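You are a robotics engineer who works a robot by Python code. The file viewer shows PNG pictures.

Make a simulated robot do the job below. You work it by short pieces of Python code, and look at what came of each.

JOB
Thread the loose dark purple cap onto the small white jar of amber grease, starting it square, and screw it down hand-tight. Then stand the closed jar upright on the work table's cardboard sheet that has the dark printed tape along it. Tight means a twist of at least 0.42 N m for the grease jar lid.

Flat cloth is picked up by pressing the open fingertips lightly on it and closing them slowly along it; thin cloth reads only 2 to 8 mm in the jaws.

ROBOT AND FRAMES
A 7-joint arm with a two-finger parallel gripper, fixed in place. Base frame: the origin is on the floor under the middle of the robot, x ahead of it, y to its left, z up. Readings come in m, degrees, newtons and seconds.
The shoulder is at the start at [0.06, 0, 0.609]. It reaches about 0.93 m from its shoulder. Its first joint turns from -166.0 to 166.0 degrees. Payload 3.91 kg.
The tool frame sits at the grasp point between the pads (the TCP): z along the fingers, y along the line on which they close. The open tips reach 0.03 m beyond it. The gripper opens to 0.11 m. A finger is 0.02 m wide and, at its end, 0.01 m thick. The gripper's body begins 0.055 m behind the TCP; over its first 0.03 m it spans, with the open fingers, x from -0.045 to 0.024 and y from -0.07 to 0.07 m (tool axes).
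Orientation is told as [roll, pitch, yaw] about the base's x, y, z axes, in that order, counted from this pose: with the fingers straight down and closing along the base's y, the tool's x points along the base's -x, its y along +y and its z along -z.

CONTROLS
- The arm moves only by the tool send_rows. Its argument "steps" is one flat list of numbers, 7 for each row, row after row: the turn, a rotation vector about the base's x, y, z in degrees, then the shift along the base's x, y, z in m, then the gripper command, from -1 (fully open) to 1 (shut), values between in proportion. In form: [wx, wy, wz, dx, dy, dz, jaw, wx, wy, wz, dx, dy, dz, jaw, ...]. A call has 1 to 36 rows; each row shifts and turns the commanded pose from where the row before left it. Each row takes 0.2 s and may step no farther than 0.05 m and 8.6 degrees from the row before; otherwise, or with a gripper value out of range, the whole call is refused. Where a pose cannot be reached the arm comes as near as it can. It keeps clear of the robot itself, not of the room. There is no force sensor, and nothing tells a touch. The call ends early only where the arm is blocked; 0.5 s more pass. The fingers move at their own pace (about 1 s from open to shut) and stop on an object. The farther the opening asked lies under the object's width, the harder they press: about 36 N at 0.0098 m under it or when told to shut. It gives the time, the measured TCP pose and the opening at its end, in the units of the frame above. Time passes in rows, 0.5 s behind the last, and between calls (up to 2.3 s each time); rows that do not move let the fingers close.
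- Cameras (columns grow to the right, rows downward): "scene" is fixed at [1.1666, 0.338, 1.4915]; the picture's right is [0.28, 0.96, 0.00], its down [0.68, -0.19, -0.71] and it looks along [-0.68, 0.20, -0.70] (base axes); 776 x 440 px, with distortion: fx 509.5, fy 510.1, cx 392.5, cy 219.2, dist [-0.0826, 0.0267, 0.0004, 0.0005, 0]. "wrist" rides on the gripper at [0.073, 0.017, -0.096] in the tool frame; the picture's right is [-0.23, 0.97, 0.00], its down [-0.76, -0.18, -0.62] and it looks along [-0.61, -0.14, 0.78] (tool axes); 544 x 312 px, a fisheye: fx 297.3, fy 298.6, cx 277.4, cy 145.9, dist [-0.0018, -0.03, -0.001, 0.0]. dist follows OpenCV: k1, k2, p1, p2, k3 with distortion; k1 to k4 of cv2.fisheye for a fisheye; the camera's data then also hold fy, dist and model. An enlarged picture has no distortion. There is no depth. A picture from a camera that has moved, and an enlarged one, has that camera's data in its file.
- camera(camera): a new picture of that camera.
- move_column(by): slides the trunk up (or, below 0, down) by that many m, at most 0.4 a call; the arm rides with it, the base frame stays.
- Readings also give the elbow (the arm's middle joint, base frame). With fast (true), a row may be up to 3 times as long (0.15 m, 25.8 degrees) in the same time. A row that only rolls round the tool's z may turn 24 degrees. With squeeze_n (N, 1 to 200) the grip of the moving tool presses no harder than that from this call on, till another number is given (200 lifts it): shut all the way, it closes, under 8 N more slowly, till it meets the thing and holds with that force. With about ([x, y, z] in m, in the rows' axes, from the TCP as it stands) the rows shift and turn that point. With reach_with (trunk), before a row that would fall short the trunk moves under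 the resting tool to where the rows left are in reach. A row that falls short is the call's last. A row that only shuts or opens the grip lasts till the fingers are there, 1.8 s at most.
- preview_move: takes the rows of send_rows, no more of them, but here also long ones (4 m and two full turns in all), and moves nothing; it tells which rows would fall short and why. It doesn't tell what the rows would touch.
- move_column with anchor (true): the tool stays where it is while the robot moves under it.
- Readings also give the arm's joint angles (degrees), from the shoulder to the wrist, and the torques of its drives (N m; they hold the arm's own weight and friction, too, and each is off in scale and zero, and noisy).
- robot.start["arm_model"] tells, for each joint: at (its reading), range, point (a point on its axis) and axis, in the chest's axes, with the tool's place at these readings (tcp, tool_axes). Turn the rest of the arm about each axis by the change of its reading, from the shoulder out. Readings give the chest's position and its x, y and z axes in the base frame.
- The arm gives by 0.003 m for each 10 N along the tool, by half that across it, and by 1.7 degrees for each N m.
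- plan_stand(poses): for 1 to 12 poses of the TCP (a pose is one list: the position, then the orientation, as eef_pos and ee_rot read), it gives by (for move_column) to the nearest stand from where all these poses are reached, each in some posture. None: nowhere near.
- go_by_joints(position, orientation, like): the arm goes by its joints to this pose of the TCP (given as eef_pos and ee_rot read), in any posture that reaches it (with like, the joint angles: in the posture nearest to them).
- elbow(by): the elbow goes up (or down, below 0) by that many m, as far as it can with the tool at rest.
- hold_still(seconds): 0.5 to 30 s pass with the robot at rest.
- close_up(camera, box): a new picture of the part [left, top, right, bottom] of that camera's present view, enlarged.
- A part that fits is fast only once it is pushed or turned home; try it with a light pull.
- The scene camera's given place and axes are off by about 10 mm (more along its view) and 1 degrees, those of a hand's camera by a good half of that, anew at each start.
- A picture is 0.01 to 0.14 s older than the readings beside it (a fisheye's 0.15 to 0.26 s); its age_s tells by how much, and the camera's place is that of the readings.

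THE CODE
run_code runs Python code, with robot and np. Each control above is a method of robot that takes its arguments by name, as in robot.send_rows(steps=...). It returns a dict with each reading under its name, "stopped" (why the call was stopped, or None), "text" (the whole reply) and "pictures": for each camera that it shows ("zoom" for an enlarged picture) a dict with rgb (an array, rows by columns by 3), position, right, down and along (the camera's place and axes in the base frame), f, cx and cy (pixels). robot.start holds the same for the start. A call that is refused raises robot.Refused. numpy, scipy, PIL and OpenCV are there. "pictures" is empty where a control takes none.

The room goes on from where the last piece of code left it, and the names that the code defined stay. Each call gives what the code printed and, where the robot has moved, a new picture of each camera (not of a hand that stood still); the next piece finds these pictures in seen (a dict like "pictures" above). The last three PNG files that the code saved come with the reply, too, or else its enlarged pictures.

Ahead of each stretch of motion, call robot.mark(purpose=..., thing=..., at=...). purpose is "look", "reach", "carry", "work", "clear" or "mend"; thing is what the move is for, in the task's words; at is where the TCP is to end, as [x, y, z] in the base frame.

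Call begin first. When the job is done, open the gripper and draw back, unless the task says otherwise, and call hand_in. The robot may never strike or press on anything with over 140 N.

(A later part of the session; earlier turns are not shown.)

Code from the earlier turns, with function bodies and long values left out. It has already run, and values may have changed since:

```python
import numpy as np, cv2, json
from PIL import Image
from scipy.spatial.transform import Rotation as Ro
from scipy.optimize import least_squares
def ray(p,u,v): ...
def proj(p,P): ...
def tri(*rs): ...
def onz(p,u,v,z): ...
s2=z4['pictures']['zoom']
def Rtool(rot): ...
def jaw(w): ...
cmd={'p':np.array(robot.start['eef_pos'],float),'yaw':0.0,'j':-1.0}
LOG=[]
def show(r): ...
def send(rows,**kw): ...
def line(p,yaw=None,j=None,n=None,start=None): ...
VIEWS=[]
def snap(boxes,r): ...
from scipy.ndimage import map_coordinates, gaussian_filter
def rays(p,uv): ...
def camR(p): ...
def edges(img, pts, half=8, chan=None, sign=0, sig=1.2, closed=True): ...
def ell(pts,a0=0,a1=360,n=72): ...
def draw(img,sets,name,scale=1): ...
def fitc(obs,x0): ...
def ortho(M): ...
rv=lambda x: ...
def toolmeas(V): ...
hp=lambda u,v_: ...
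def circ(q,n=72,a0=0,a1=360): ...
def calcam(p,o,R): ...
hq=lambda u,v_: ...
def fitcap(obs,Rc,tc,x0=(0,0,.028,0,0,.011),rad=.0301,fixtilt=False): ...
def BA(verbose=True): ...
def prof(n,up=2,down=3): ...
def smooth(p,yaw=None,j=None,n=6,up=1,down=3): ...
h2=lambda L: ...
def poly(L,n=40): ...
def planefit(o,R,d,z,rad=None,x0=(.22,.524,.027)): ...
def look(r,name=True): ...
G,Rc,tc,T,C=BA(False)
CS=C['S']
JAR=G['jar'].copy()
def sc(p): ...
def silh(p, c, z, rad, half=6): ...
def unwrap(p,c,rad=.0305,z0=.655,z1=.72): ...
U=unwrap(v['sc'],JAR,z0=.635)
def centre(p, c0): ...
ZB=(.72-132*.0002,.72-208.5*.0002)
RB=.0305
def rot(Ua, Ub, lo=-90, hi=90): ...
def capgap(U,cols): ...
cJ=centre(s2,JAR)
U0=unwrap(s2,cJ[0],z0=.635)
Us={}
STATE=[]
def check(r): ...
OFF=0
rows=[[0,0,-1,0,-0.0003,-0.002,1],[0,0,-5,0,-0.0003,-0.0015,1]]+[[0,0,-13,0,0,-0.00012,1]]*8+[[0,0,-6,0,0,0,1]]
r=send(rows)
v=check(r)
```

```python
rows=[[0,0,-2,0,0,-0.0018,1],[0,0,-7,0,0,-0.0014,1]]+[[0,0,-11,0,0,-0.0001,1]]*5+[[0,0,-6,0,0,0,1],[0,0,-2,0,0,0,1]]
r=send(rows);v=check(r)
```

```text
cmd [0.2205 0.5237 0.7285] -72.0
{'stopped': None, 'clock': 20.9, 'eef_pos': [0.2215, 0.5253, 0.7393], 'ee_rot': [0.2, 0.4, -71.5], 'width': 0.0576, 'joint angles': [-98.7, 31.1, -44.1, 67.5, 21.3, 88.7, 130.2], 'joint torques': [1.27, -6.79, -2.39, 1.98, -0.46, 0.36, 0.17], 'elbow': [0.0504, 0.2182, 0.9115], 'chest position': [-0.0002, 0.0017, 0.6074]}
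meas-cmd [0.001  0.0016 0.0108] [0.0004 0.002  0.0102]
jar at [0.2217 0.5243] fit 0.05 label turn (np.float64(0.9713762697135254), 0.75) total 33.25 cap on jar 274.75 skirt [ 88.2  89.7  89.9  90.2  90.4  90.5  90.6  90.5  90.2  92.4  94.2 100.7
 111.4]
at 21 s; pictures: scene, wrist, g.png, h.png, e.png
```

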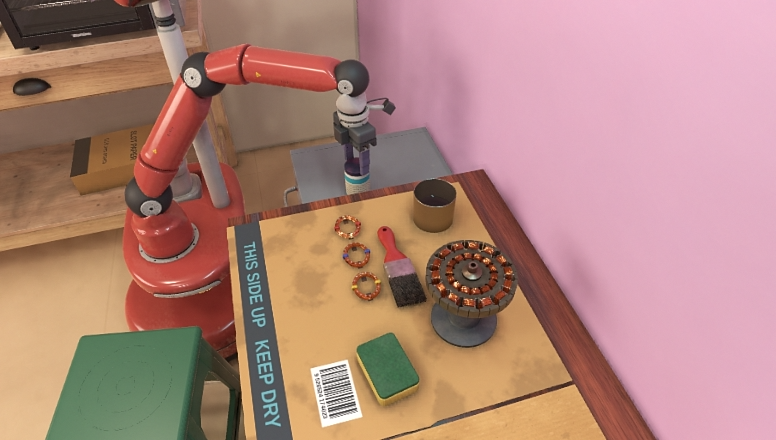

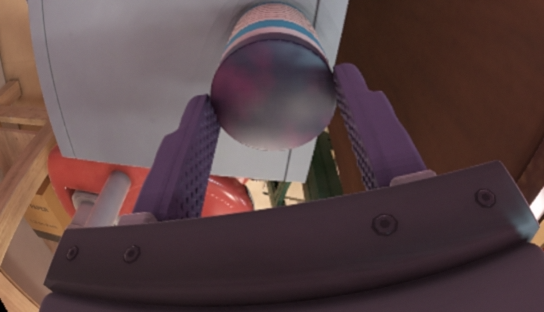

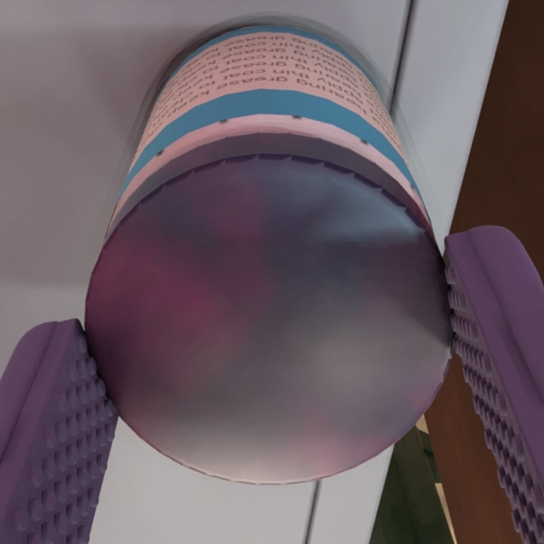

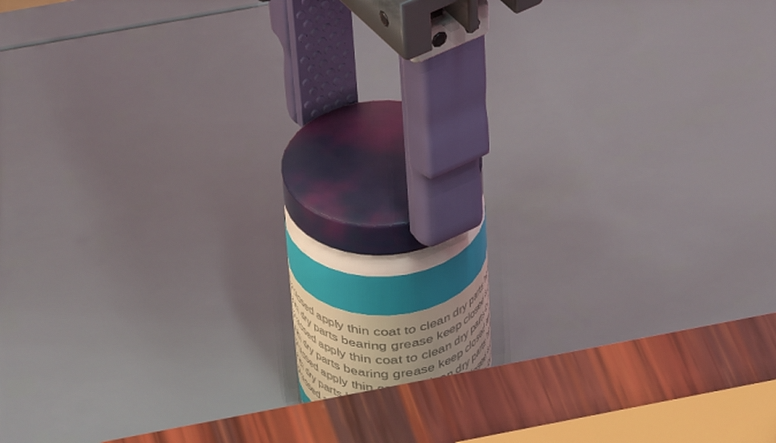

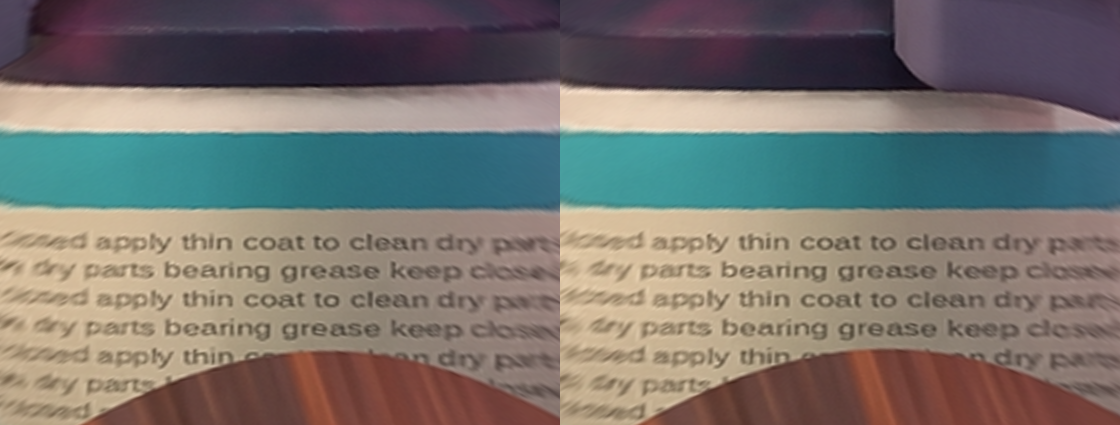

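```python
pv=robot.preview_move(steps=[0,0,-8,0,0,0,1]*12);print(pv['text'])
rows=[[0,0,-4,0,0,-0.0002,1]]+[[0,0,-8,0,0,-0.0001,1]]*4+[[0,0,-4,0,0,0,1],[0,0,-2,0,0,0,1]]
pv=robot.preview_move(steps=[float(x) for x in np.ravel(rows)]);print(pv['text'])
if 'every row' in pv['text']:
    r=send(rows);v=check(r)
```

```text
would fall short: row 8, 9, 10, 11, 12 (row 8: the arm would meet the robot's body; short by 0.0 m and 8.0 degrees; another posture of the arm reaches the last pose; with reach_with the robot looks for a place from which the rows are in reach)
every row is in reach
cmd [0.2205 0.5237 0.7279] -114.0
{'stopped': None, 'clock': 22.5, 'eef_pos': [0.2189, 0.5245, 0.7385], 'ee_rot': [0.2, 0.7, -113.7], 'width': 0.0576, 'joint angles': [-102.8, 33.0, -51.9, 67.9, 25.4, 89.5, 169.6], 'joint torques': [-1.22, -6.92, -1.38, 1.89, 0.05, 0.79, 0.12], 'elbow': [0.0401, 0.2261, 0.9086], 'chest position': [0.0001, 0.0018, 0.6074]}
meas-cmd [-0.0016  0.0008  0.0106] [0.0007 0.0027 0.0105]
jar at [0.2215 0.5238] fit 0.06 label turn (np.float64(0.9718318424584587), 0.25) total 33.5 cap on jar 316.5 skirt [89.6 91.  91.7 94.7 92.5 92.  92.1 91.7 91.5 90.8 90.3 89.7 88.5]
at 22 s; pictures: scene, wrist, g.png, h.png, e.png
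```

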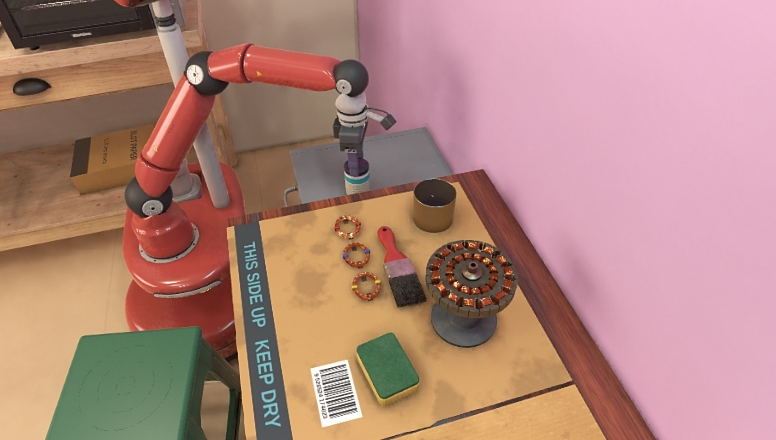

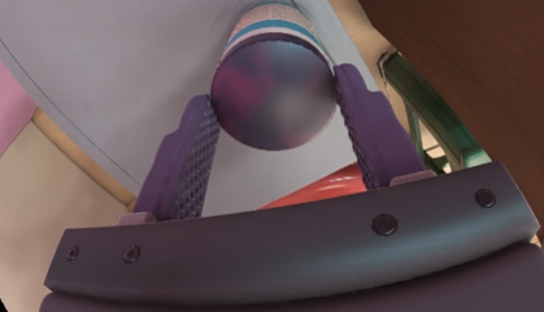

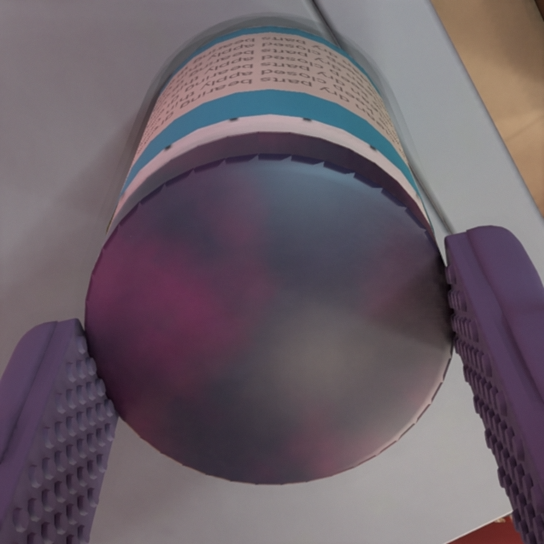

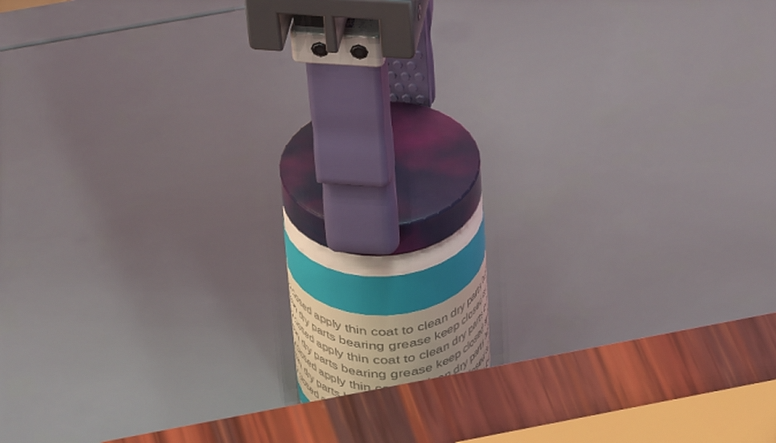

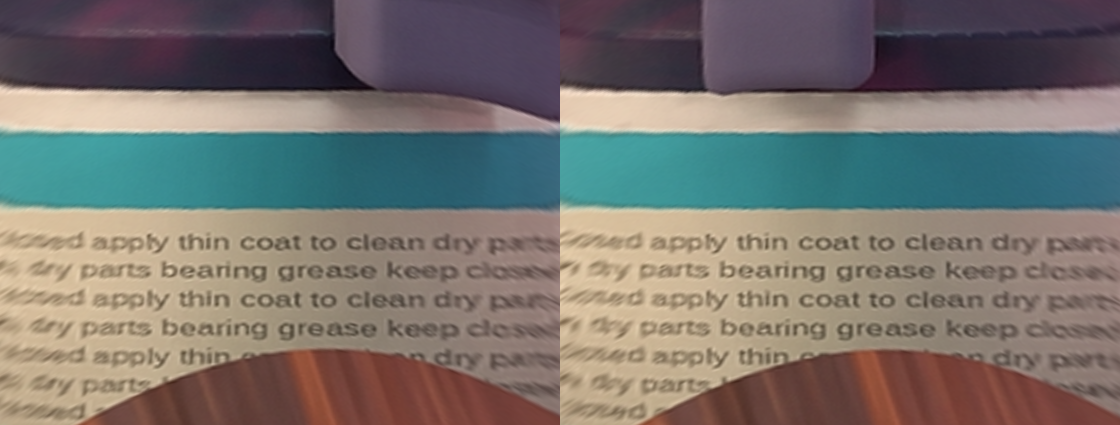

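```python
robot.mark(purpose='reach',thing='dark purple cap',at=[0.2205,0.5245,0.7365])
jo=jaw(0.076)
rows=[[0,0,0,0,0,0.0055,1],[0,0,0,0,0,0.004,1],[0,0,0,0,0,0,jo],[0,0,6,0,0,-0.0006,jo],[0,0,16,0,0,0,jo]]+[[0,0,22,0,0,0,jo]]*6+[[0,0,12,0,0,0,jaw(0.072)],[0,0,4,0,0,-0.0005,jaw(0.068)]]
r=send(rows);OFF+=170
v=check(r)
```

```text
cmd [0.2205 0.5237 0.7363] 56.0
{'stopped': None, 'clock': 25.6, 'eef_pos': [0.2211, 0.5239, 0.7365], 'ee_rot': [0.0, -0.1, 56.0], 'width': 0.0674, 'joint angles': [-85.0, 26.6, -19.3, 68.1, 8.5, 86.3, 11.1], 'joint torques': [0.29, -20.27, -2.71, -7.19, 0.01, -0.01, 0.18], 'elbow': [0.0895, 0.1969, 0.9259], 'chest position': [-0.0002, 0.0029, 0.6075]}
meas-cmd [0.0006 0.0002 0.0002] [0.0008 0.0019 0.0006]
jar at [0.2216 0.5239] fit 0.18 label turn (np.float64(0.9783832984028803), 0.25) total 33.75 cap on jar 316.25 skirt [88.8 99.7 74.5 82.4 62.  92.5 91.8 91.8 91.7 91.2 90.7 89.6 88.7]
at 26 s; pictures: scene, wrist, g.png, h.png, e.png
```

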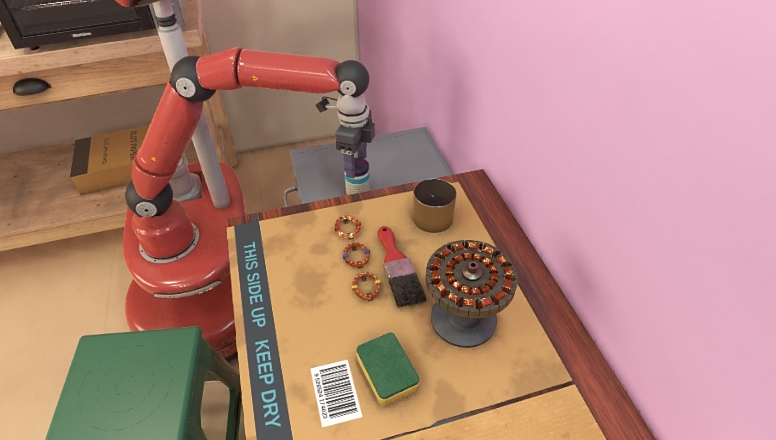

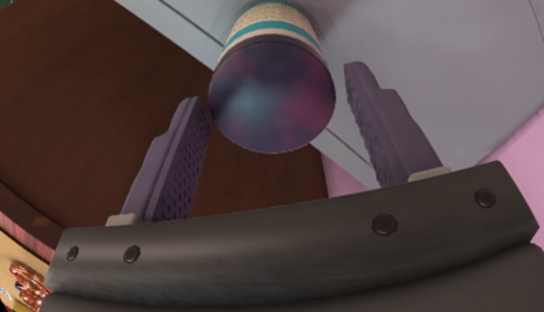

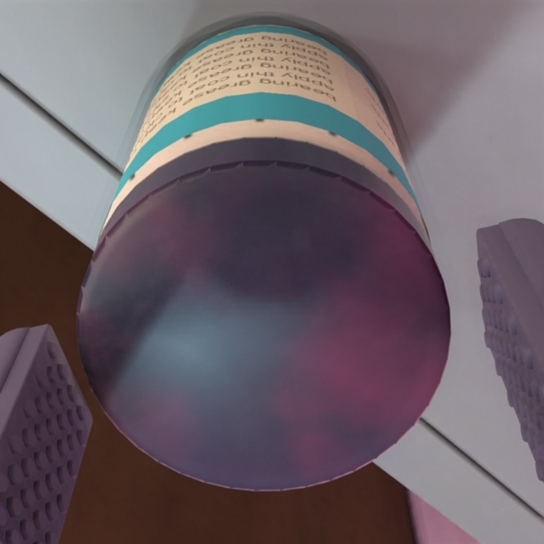

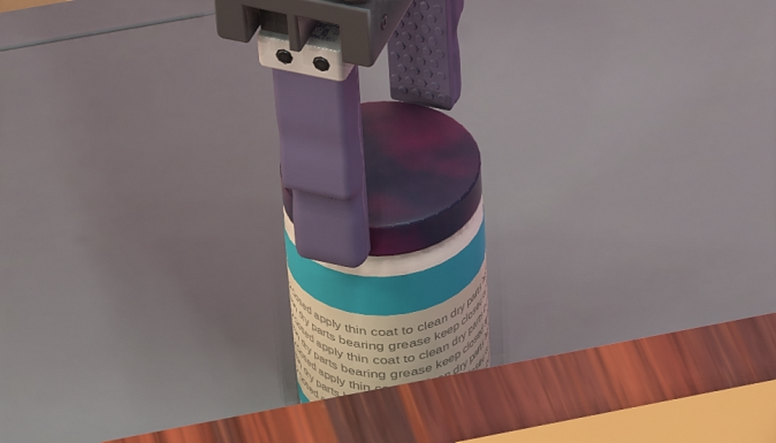

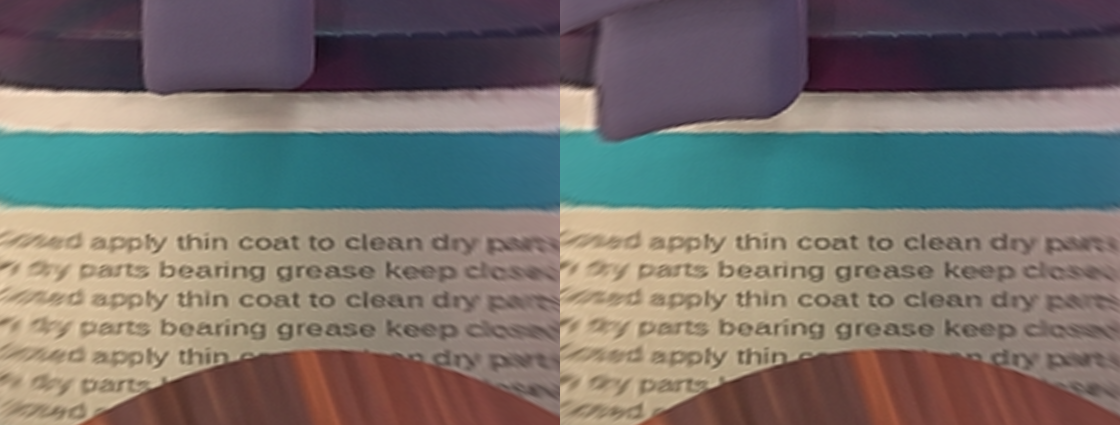

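```python
robot.mark(purpose='work',thing='dark purple cap',at=[0.2215,0.524,0.736])
rows=[[0,0,0,0.0005,-0.0004,0,jaw(0.06)],[0,0,0,0,0,0,1],[0,0,0,0,0,-0.004,1],[0,0,0,0,0,-0.004,1],[0,0,-3,0,0,-0.0025,1]]+[[0,0,-8,0,0,-0.0001,1]]*5+[[0,0,-5,0,0,0,1],[0,0,-2,0,0,0,1]]
r=send(rows);v=check(r)
```

```text
cmd [0.221  0.5233 0.7253] 6.0
{'stopped': None, 'clock': 28.9, 'eef_pos': [0.2215, 0.5241, 0.7359], 'ee_rot': [0.1, -0.4, 6.3], 'width': 0.0587, 'joint angles': [-89.5, 27.8, -26.9, 68.0, 12.0, 86.6, 58.3], 'joint torques': [-0.83, -5.89, -1.27, 0.85, 0.61, 0.01, 0.31], 'elbow': [0.0775, 0.2024, 0.9267], 'chest position': [0.0005, 0.0012, 0.6084]}
meas-cmd [0.0005 0.0008 0.0106] [0.0018 0.0011 0.011 ]
jar at [0.223  0.5234] fit 0.06 label turn (np.float64(0.9069105399021467), 28.0) total 61.75 cap on jar 338.25 skirt [90.7 91.7 92.5 92.8 93.1 93.4 93.3 93.1 92.4 91.9 91.1 90.2 89.3]
at 29 s; pictures: scene, wrist, g.png, h.png, e.png
```

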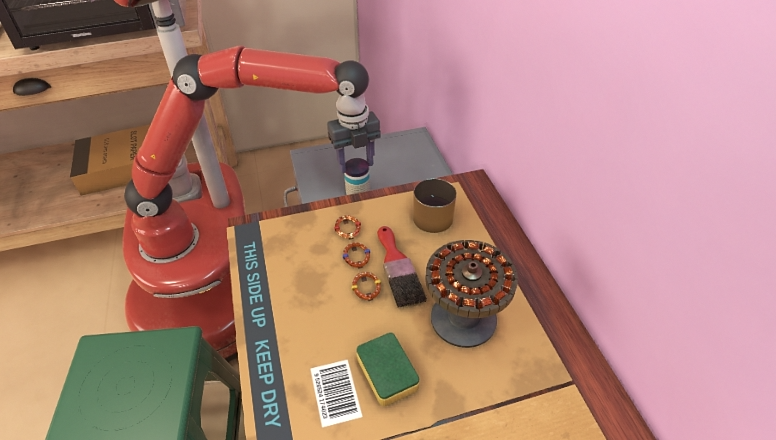

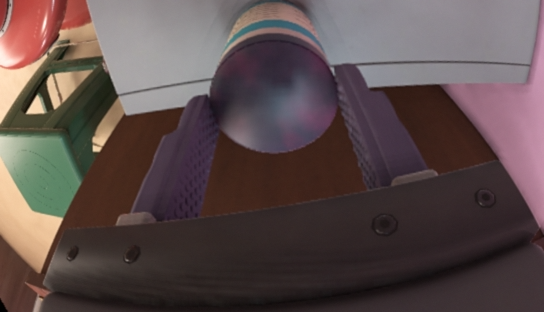

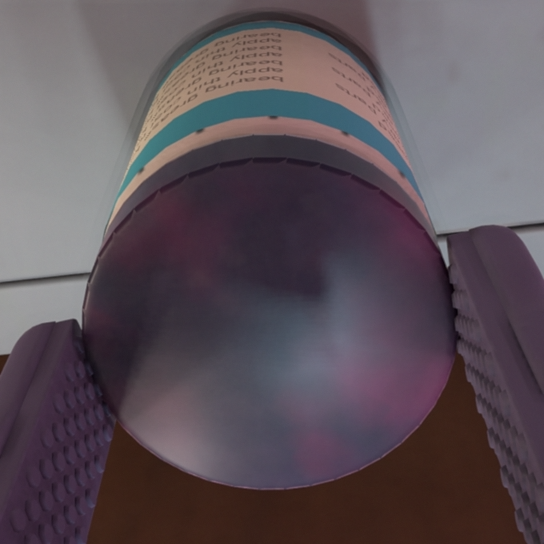

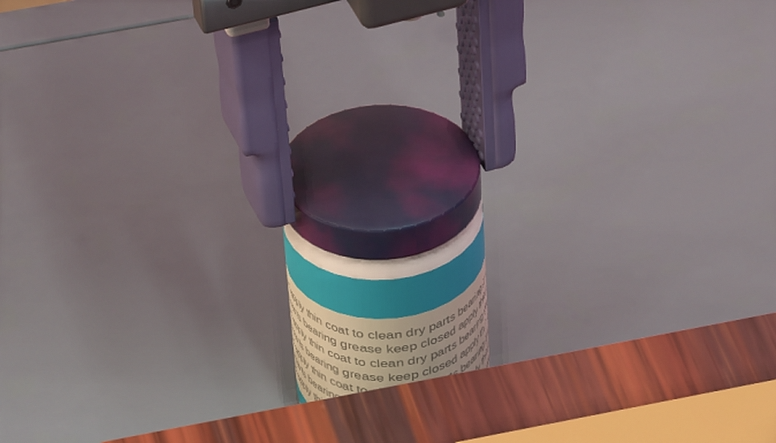

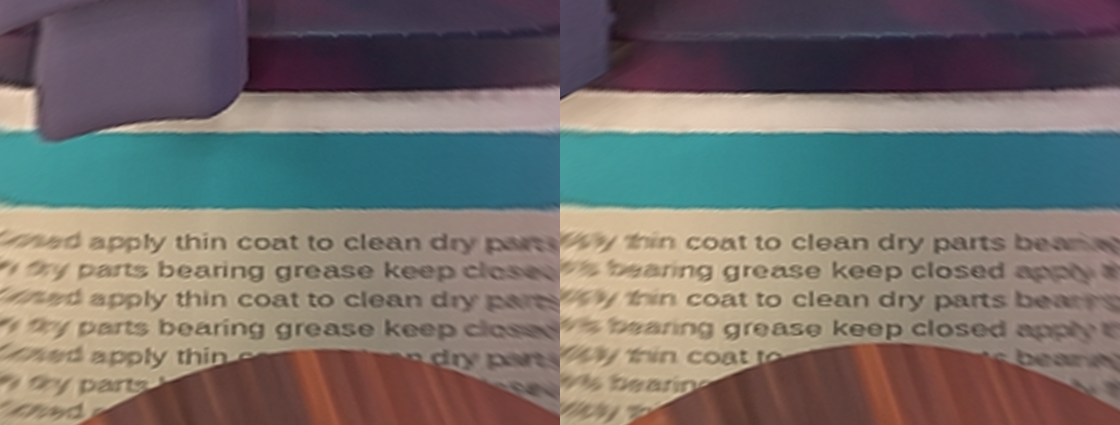

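```python
def capinhand(v):
    ct=edges(v['cap']['rgb'],ell([(83,320),(125,215),(270,158),(410,210),(457,320),(415,420),(275,489),(130,430)],40,140,30),chan=[0,1,0],sign=0,half=12)
    D=rays(v['cap'],ct)@Rc.T
    def f(x):
        X=tc+D*((x[2]-tc[2])/D[:,2])[:,None];return np.r_[(np.hypot(X[:,0]-x[0],X[:,1]-x[1])-.0301)*1000]
    s=least_squares(f,[0,0,.026],loss='soft_l1',f_scale=.1,x_scale=1e-3);return (s.x*1000).round(2),ct[:,1].max()
print(capinhand(STATE[-2]),capinhand(STATE[-1]))
rows=[[0,0,0,0,0,-0.004,1],[0,0,-1,0,0,-0.003,1],[0,0,-4,0,0,0,1],[0,0,-5,0,0,0,1],[0,0,-5,0,0,0,1],[0,0,-5,0,0,0,1]]
r=send(rows);v=check(r);print(capinhand(v))
```

```text
(array([-1.96, -1.58, 27.61]), np.float64(491.23244961237685)) (array([-0.09,  0.09, 25.49]), np.float64(489.60733544170876))
cmd [0.221  0.5233 0.7183] -14.0
{'stopped': None, 'clock': 30.4, 'eef_pos': [0.221, 0.5247, 0.7357], 'ee_rot': [0.8, -0.4, -13.3], 'width': 0.0587, 'joint angles': [-92.9, 28.4, -32.6, 68.5, 14.8, 86.4, 76.1], 'joint torques': [-0.47, 1.66, -0.65, 5.23, 0.24, 0.12, 0.49], 'elbow': [0.0739, 0.2075, 0.9222], 'chest position': [-0.0013, -0.0001, 0.6076]}
meas-cmd [0.     0.0014 0.0174] [-0.0002  0.0003  0.0177]
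jar at [0.2224 0.5232] fit 0.05 label turn (np.float64(0.9267935288201966), 17.0) total 78.75 cap on jar 341.25 skirt [90.9 91.9 92.4 93.  93.3 93.4 93.3 92.9 92.6 91.9 90.9 90.3 89.6]
(array([ 0.05, -0.08, 24.8 ]), np.float64(491.51567956633244))
at 30 s; pictures: scene, wrist, g.png, h.png, e.png
```

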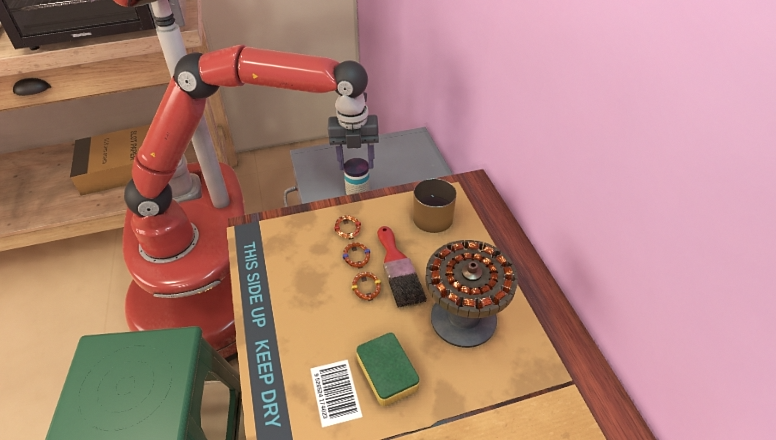

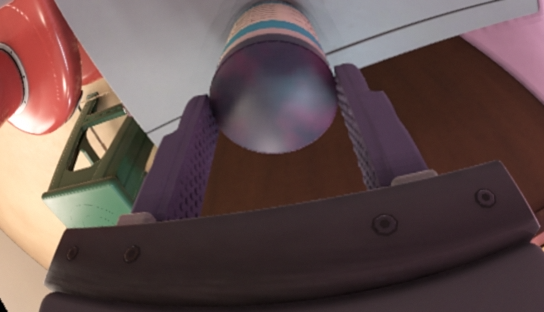

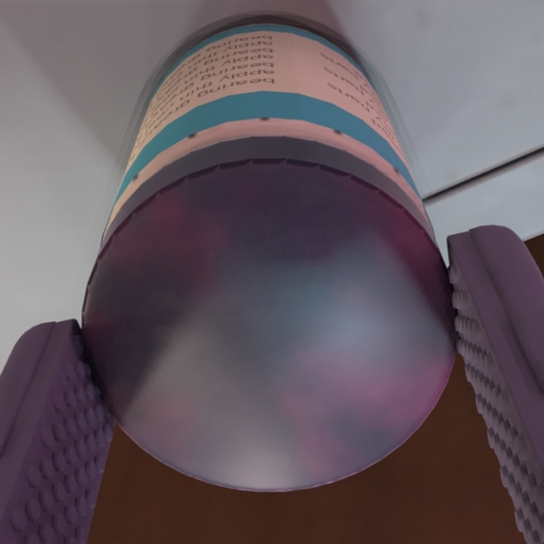

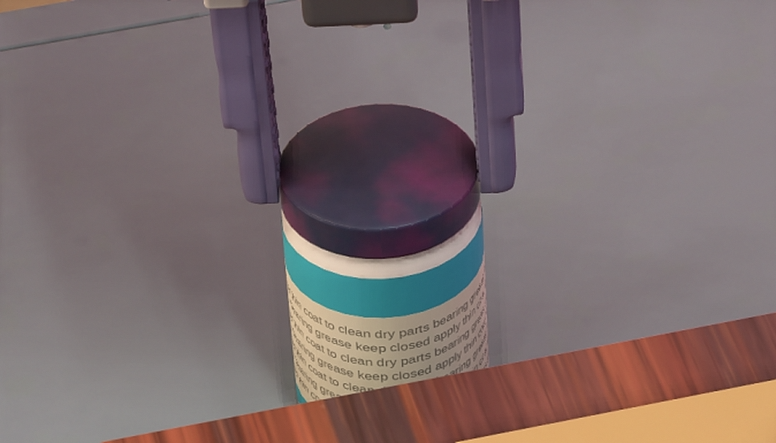

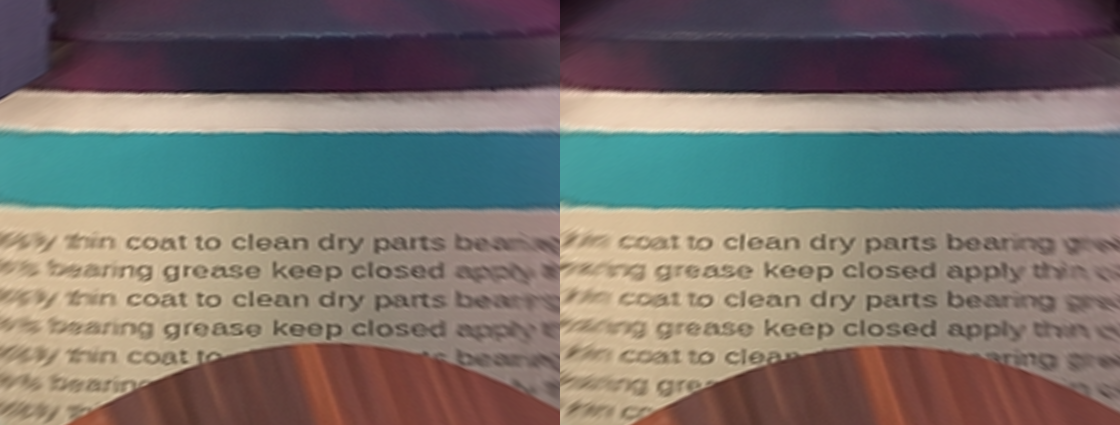

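```python
rows=[[0,0,0,0,0,-0.0035,1],[0,0,-1,0,0,-0.003,1],[0,0,-4,0,0,-0.0005,1],[0,0,-4,0,0,0,1],[0,0,-4,0,0,0,1]]
r=send(rows);v=check(r);print(capinhand(v))
```

```text
cmd [0.221  0.5233 0.7113] -27.0
{'stopped': None, 'clock': 31.7, 'eef_pos': [0.2201, 0.523, 0.7326], 'ee_rot': [1.3, 0.0, -26.3], 'width': 0.0587, 'joint angles': [-94.2, 28.7, -34.7, 69.3, 16.1, 85.4, 88.2], 'joint torques': [0.55, 7.34, 0.08, 9.61, 0.09, 0.07, 0.5], 'elbow': [0.0656, 0.2091, 0.9217], 'chest position': [-0.0009, -0.0009, 0.6086]}
meas-cmd [-0.0009 -0.0003  0.0213] [0.002  0.0017 0.022 ]
jar at [0.2225 0.5235] fit 0.05 label turn (np.float64(0.9514583574690586), 9.25) total 88.0 cap on jar 345.0 skirt [91.1 92.1 92.8 93.3 93.3 93.4 93.3 92.9 92.8 92.3 91.8 90.9 88.6]
(array([ 3.26,  0.59, 19.25]), np.float64(498.85641539395147))
at 32 s; pictures: scene, wrist, g.png, h.png, e.png
```

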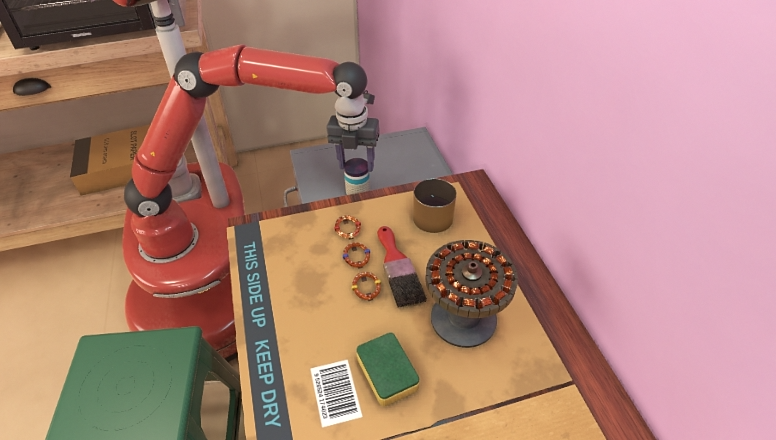

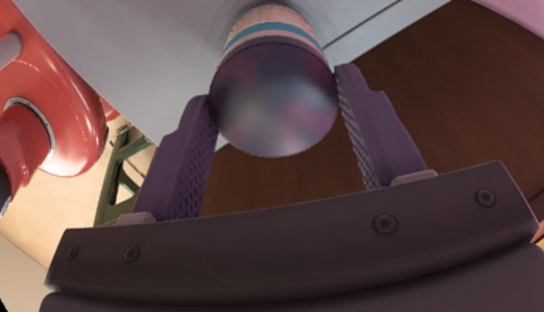

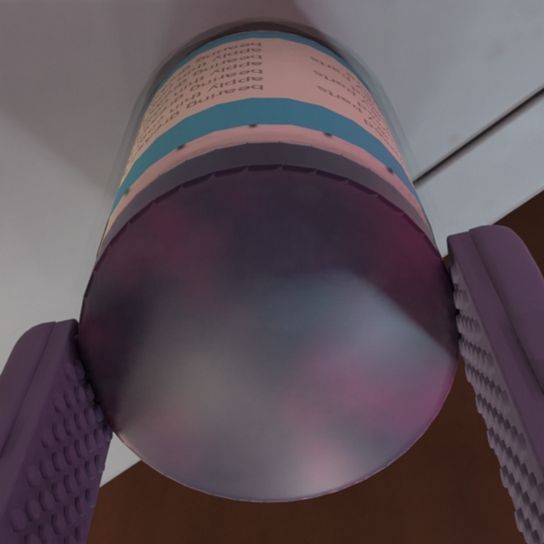

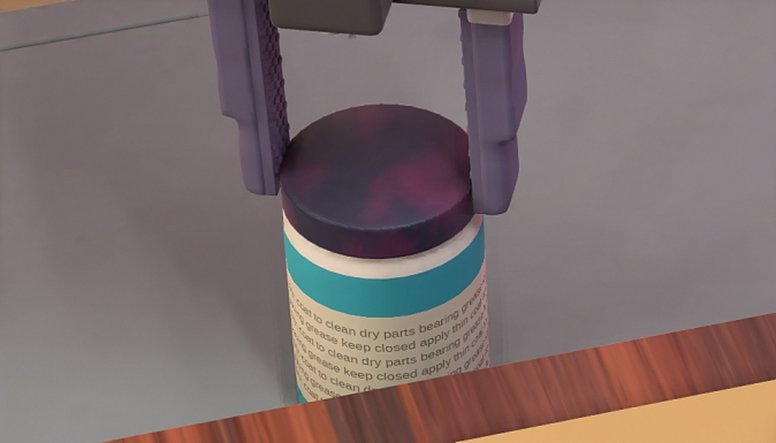

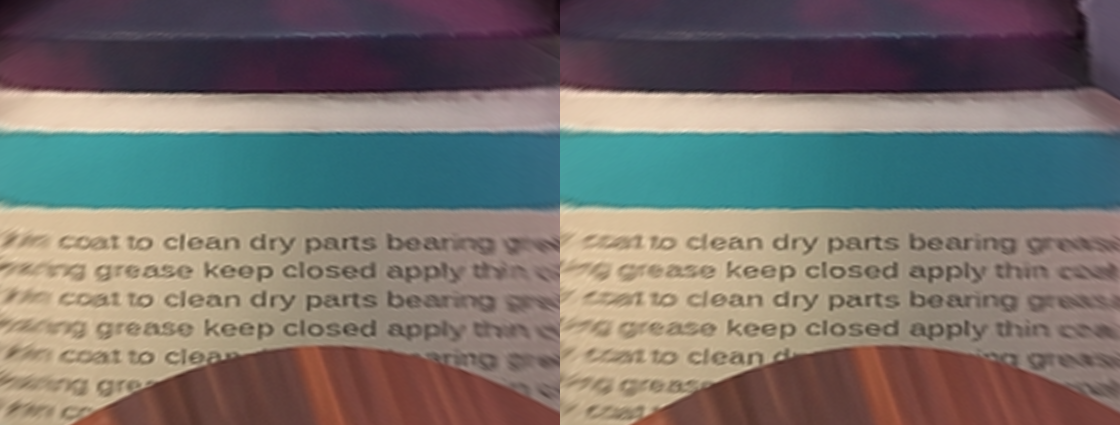

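```python
def topun(v,z=.7112):
    c=v['c'];A=np.radians(np.arange(0,360,.25));Rr=np.arange(.008,.027,.0003)
    X=np.stack([c[0]+Rr[:,None]*np.cos(A),c[1]+Rr[:,None]*np.sin(A),np.full((len(Rr),len(A)),z)],-1)
    uv=proj(sc(v['sc']),X.reshape(-1,3)).reshape(len(Rr),len(A),2).astype(np.float32)
    im=cv2.remap(v['sc']['rgb'],uv[...,0],uv[...,1],cv2.INTER_CUBIC).astype(float)
    return (im[...,0]-im[...,1])/(im.sum(2)+1)
def rot2(a,b,lo,hi,c0=0,c1=None,wrap=False):
    out=[]
    for s in range(int(lo*4),int(hi*4)):
        if wrap: x=a;y=np.roll(b,s,1)
        else:
            i0=max(c0,c0+s);i1=min(c1,c1+s);x=a[:,i0:i1];y=b[:,i0-s:i1-s]
        x=x-x.mean();y=y-y.mean();out.append(((x*y).sum()/np.sqrt((x*x).sum()*(y*y).sum()),s/4))
    return np.round(max(out),3)
def skirt(v):
    im=gaussian_filter(v['U'].astype(float),(1,1,0))[45:85];return (im[...,0]-im[...,1])/(im.sum(2)+1)
for a,b in((STATE[-3],STATE[-2]),(STATE[-2],STATE[-1])):
    print('label',rot(a['U'],b['U'],0,30),'cap top',rot2(topun(a),topun(b),0,30,wrap=True),'skirt',rot2(skirt(a),skirt(b),0,30,70,490))
ims=[cv2.resize(s['cap']['rgb'][90:210,150:400],None,fx=4,fy=4,interpolation=cv2.INTER_CUBIC) for s in STATE[-3:]]
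Image.fromarray(np.clip(np.vstack(ims).astype(float)*1.5,0,255).astype(np.uint8)).save('e.png')
for p,y,r_ in LOG: print(round(r_['clock'],1),round(y,1),r_['ee_rot'],r_['joint torques'],round((r_['eef_pos'][2]-p[2])*1000,1))
```

```text
label (np.float64(0.9267935288201966), 17.0) cap top [ 0.98 20.  ] skirt [ 0.978 18.5  ]
label (np.float64(0.9514583574690586), 9.25) cap top [ 0.986 11.75 ] skirt [ 0.986 11.25 ]
1.8 30.0 [-0.2, 0.0, 30.1] [-0.25, -14.36, -1.2, -7.66, -0.08, 0.09, 0.06] -1.3
3.7 55.0 [0.0, -0.2, 54.9] [-0.27, -15.37, -1.26, -7.21, -0.07, 0.14, 0.19] 0.1
4.9 55.0 [0.0, -0.1, 54.9] [0.16, -14.51, -1.63, -5.9, 0.01, 0.2, 0.05] 0.7
5.8 55.0 [-0.2, 0.0, 55.0] [-0.08, -15.58, -1.56, -7.57, -0.01, 0.12, 0.07] 2.2
8.4 138.6 [0.2, 0.2, 138.6] [0.23, -17.1, -1.31, -7.71, -0.13, 0.04, 0.15] 0.9
12.4 236.0 [0.3, -0.2, -123.8] [0.49, -19.94, -0.2, -7.7, -0.05, 0.07, 0.03] 0.1
14.1 236.0 [0.0, -0.1, -123.9] [-0.49, -16.93, 0.39, -4.95, 0.4, 0.1, 0.18] 2.1
16.4 116.0 [-0.1, -0.2, 115.9] [0.04, -15.61, -2.2, -4.7, -0.16, 0.36, 0.17] 5.0
18.9 0.0 [0.0, -0.3, 0.4] [-0.41, -12.62, -2.53, -0.77, 0.01, 0.27, 0.19] 7.5
20.9 -72.0 [0.2, 0.4, -71.5] [1.27, -6.79, -2.39, 1.98, -0.46, 0.36, 0.17] 10.8
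22.5 -114.0 [0.2, 0.7, -113.7] [-1.22, -6.92, -1.38, 1.89, 0.05, 0.79, 0.12] 10.6
25.6 56.0 [0.0, -0.1, 56.0] [0.29, -20.27, -2.71, -7.19, 0.01, -0.01, 0.18] 0.2
28.9 6.0 [0.1, -0.4, 6.3] [-0.83, -5.89, -1.27, 0.85, 0.61, 0.01, 0.31] 10.6
30.4 -14.0 [0.8, -0.4, -13.3] [-0.47, 1.66, -0.65, 5.23, 0.24, 0.12, 0.49] 17.4
31.7 -27.0 [1.3, 0.0, -26.3] [0.55, 7.34, 0.08, 9.61, 0.09, 0.07, 0.5] 21.3
at 32 s; pictures: e.png
```

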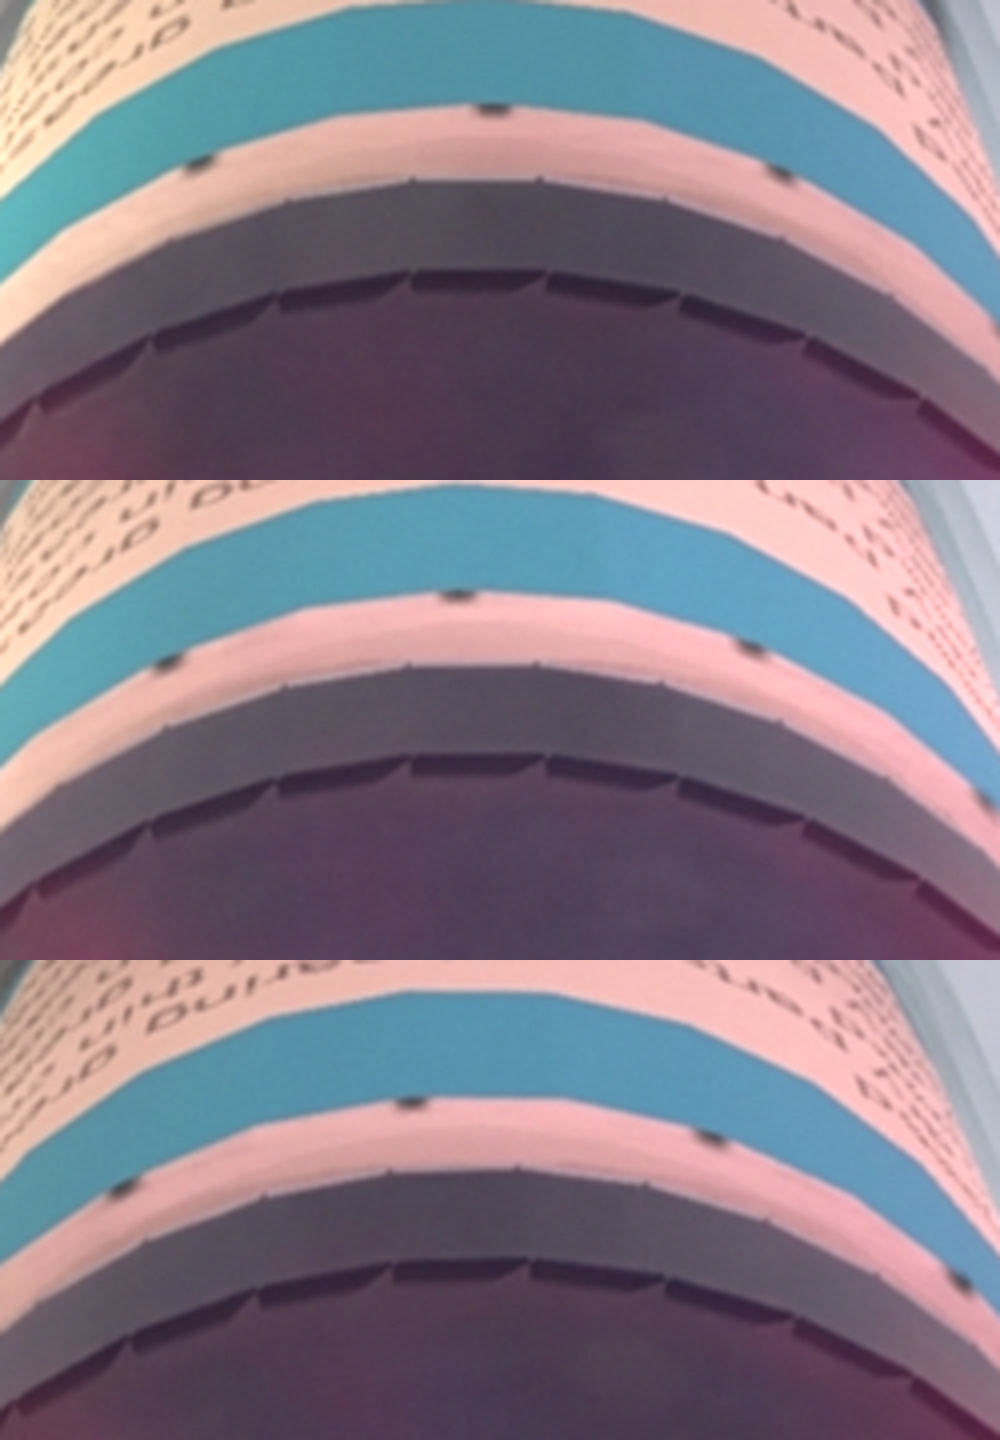

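```python
robot.mark(purpose='reach',thing='dark purple cap',at=[0.222,0.524,0.7412])
jo=jaw(0.068);jp=jaw(0.038)
rows=[[0,0,0,0,0,0.011,1],[0,0,0.4,0,0,0.0095,1],[0,0,0,0,0,0,jo],[0,0,0,0.0004,-0.0004,0.008,jo],[0,0,0,0,0,0.0052,jo],[0,0,0,0,0,0,jo],[0,0,0,0,0,0,jp]]
r=send(rows);v=look(r)
```

```text
cmd [0.2214 0.5229 0.745 ] -26.6
{'stopped': None, 'clock': 33.9, 'eef_pos': [0.2203, 0.5219, 0.7459], 'ee_rot': [-0.1, -0.2, -26.5], 'width': 0.0387, 'joint angles': [-93.6, 28.7, -34.4, 66.5, 15.6, 89.1, 89.0], 'joint torques': [0.09, -19.81, -3.9, -7.39, 0.01, 0.06, 0.07], 'elbow': [0.0675, 0.208, 0.9221], 'chest position': [-0.0002, 0.0023, 0.6071]}
meas-cmd [-0.0011 -0.001   0.0009] [-0.0013 -0.0007  0.0018]
at 34 s; pictures: scene, wrist, g.png, h.png
```

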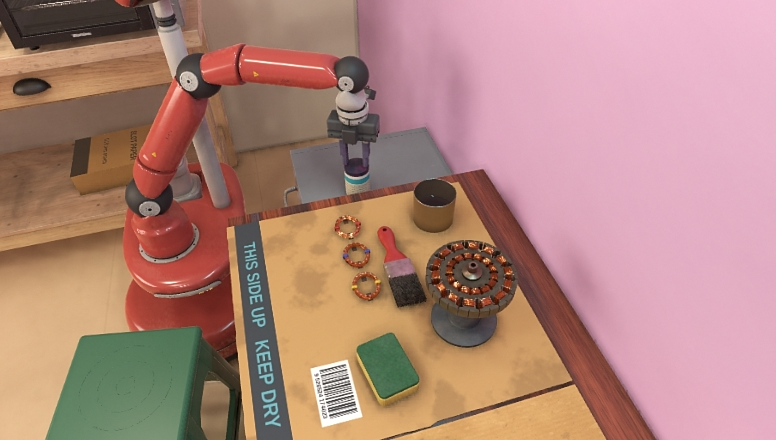

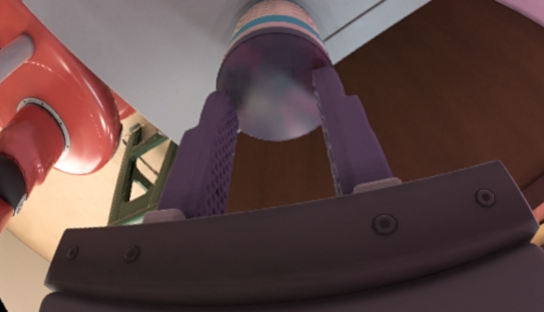

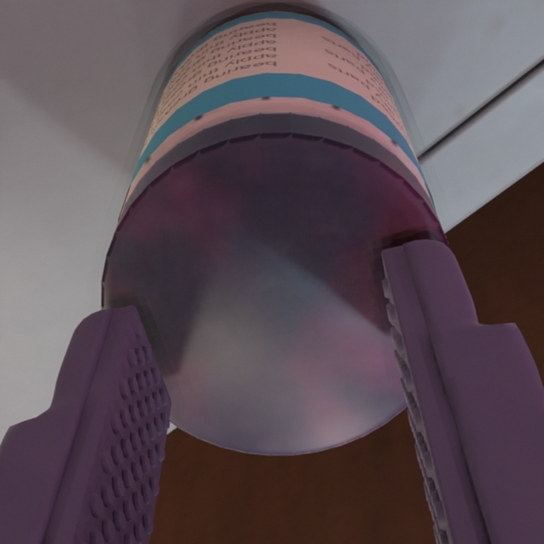

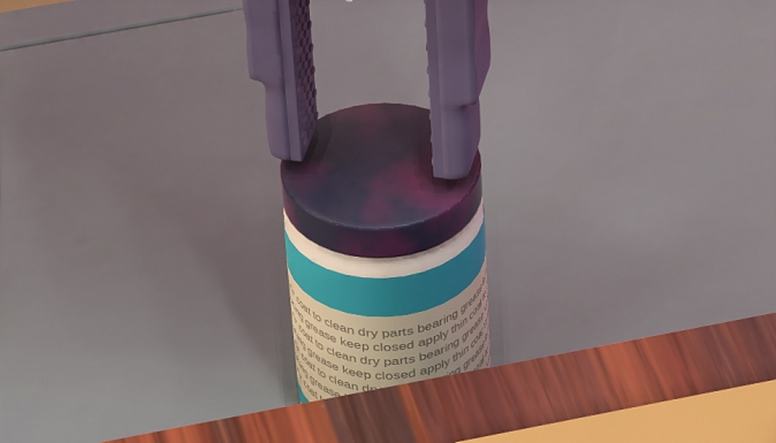

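```python
def capfit(v,far,near):
    a=edges(v['cap']['rgb'],poly(far,20),half=5,chan=[0,1,0]);b=edges(v['cap']['rgb'],poly(near,20),half=4,chan=[0,1,0],sign=1)
    return fitcap([(rays(v['cap'],a),0),(rays(v['cap'],b),0)],Rc,tc,fixtilt=True)[0][:3]
ctool=capfit(v,[(180,430),(225,449),(280,455),(340,444),(400,413)],[(135,185),(190,153),(275,133),(360,153),(420,194)])
dw=Rtool([0,0,cmd['yaw']])@ctool;print(ctool,dw)
c=centre(v['sc'],JAR);print(c[0])
dx,dy=np.clip(dw[:2],-.003,.003)
robot.mark(purpose='work',thing='dark purple cap',at=[0.2222,0.5235,0.741])
RT=Ro.identity()
ax=np.array([-0.95,0.3])*0.058 # deg per mm of give
rows=[[0,0,0,dx,dy,-0.002,jp],[0,0,0,0,0,-0.003,jp]]
for dz in(6,8,8,5.5): rows.append([ax[0]*dz,ax[1]*dz,0,0,0,-dz/1000,jp])
rows+=[[0,0,-2,0,0,0,jp],[0,0,-3.5,0,0,0,jp],[0,0,-3.5,0,0,0,jp],[0,0,-3,0,0,0,jp]]
for q in rows: RT=Ro.from_rotvec(q[:3],degrees=True)*RT
r=send(rows);v=check(r)
a,b=STATE[-2:];print('label',rot(a['U'],b['U'],0,30),'skirt',rot2(skirt(a),skirt(b),0,30,70,490))
```

```text
[-0.      0.0016  0.0352] [ 0.00071641  0.00143065 -0.0352    ]
[0.22220215 0.52383361]
cmd [0.2221 0.5243 0.7125] -38.6
{'stopped': None, 'clock': 36.3, 'eef_pos': [0.2226, 0.5234, 0.7421], 'ee_rot': [0.1, 0.1, -37.6], 'width': 0.0387, 'joint angles': [-94.6, 30.3, -37.2, 66.4, 17.9, 88.8, 98.5], 'joint torques': [0.57, 16.57, 2.1, 15.36, 0.08, 0.31, 0.71], 'elbow': [0.065, 0.2162, 0.9178], 'chest position': [-0.0021, -0.0002, 0.6096]}
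meas-cmd [ 0.0005 -0.0009  0.0296] [ 0.0015 -0.0009  0.0296]
jar at [0.2222 0.5224] fit 0.05 label turn (np.float64(0.9591889173574022), 8.5) total 96.5 cap on jar 348.1 skirt [91.5 92.7 93.  93.3 93.3 93.4 93.3 93.3 93.2 92.5 91.6 90.4 89.7]
label (np.float64(0.9591889173574022), 8.5) skirt [ 0.971 12.   ]
at 36 s; pictures: scene, wrist, g.png, h.png, e.png
```

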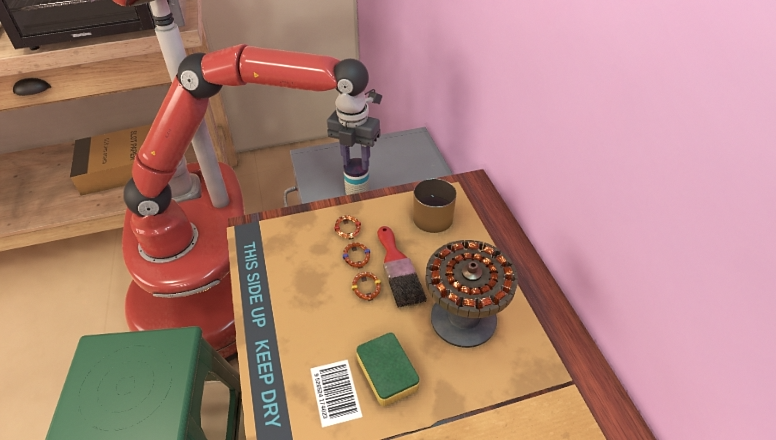

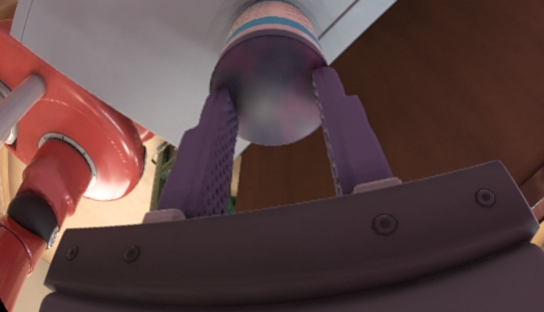

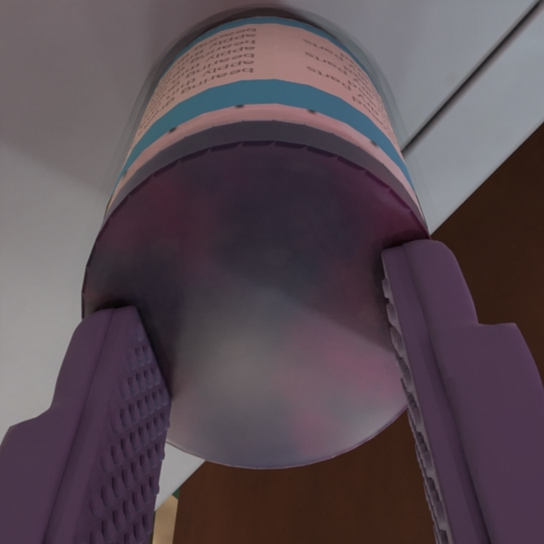

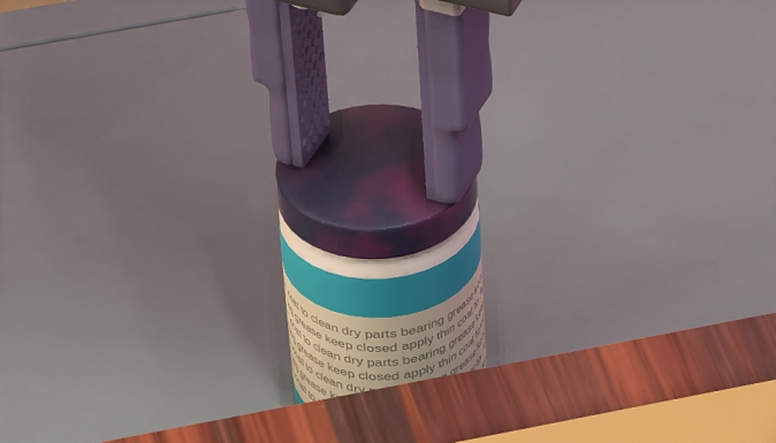

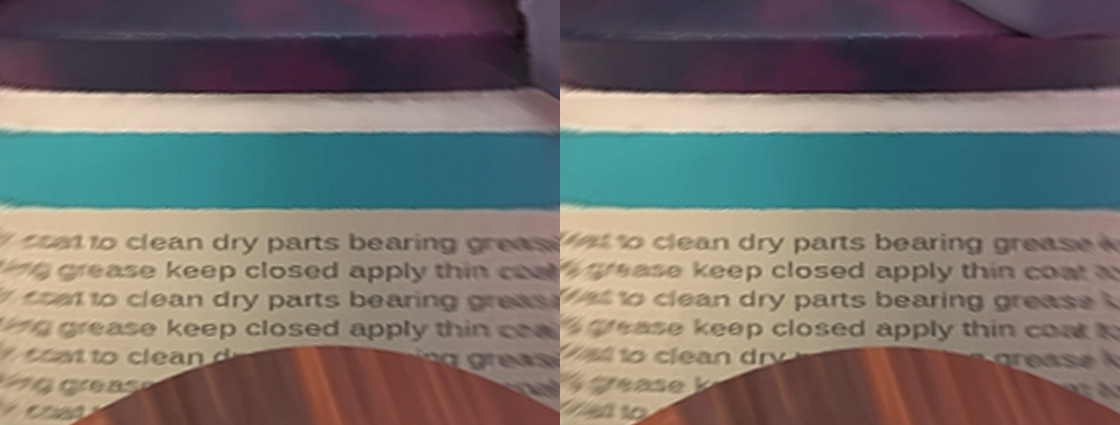

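```python
G,Rc,tc,T,C=BA(False)
print([(i,round(V['cmd'][1])) for i,V in enumerate(VIEWS)])
i8=8;i12=[i for i,V in enumerate(VIEWS) if abs(V['cmd'][1]-56)<.5][0]
a=cv2.resize(VIEWS[i8]['full']['rgb'][112:312,0:120],None,fx=5,fy=5,interpolation=cv2.INTER_CUBIC)
b=cv2.resize(VIEWS[i12]['full']['rgb'][112:312,0:120],None,fx=5,fy=5,interpolation=cv2.INTER_CUBIC)
Image.fromarray(np.hstack([a,b])).save('e.png')
st=robot.close_up(camera='scene',box=[215,170,435,330])['pictures']['zoom']
draw(st['rgb'],[],'h.png',2)
```

```text
[(0, 0), (1, 30), (2, 55), (3, 55), (4, 55), (5, 139), (6, 236), (7, 236), (8, 116), (9, 0), (10, -72), (11, -114), (12, 56), (13, 6), (14, -14), (15, -27), (16, -27), (17, -39)]
at 36 s; pictures: e.png, h.png
```

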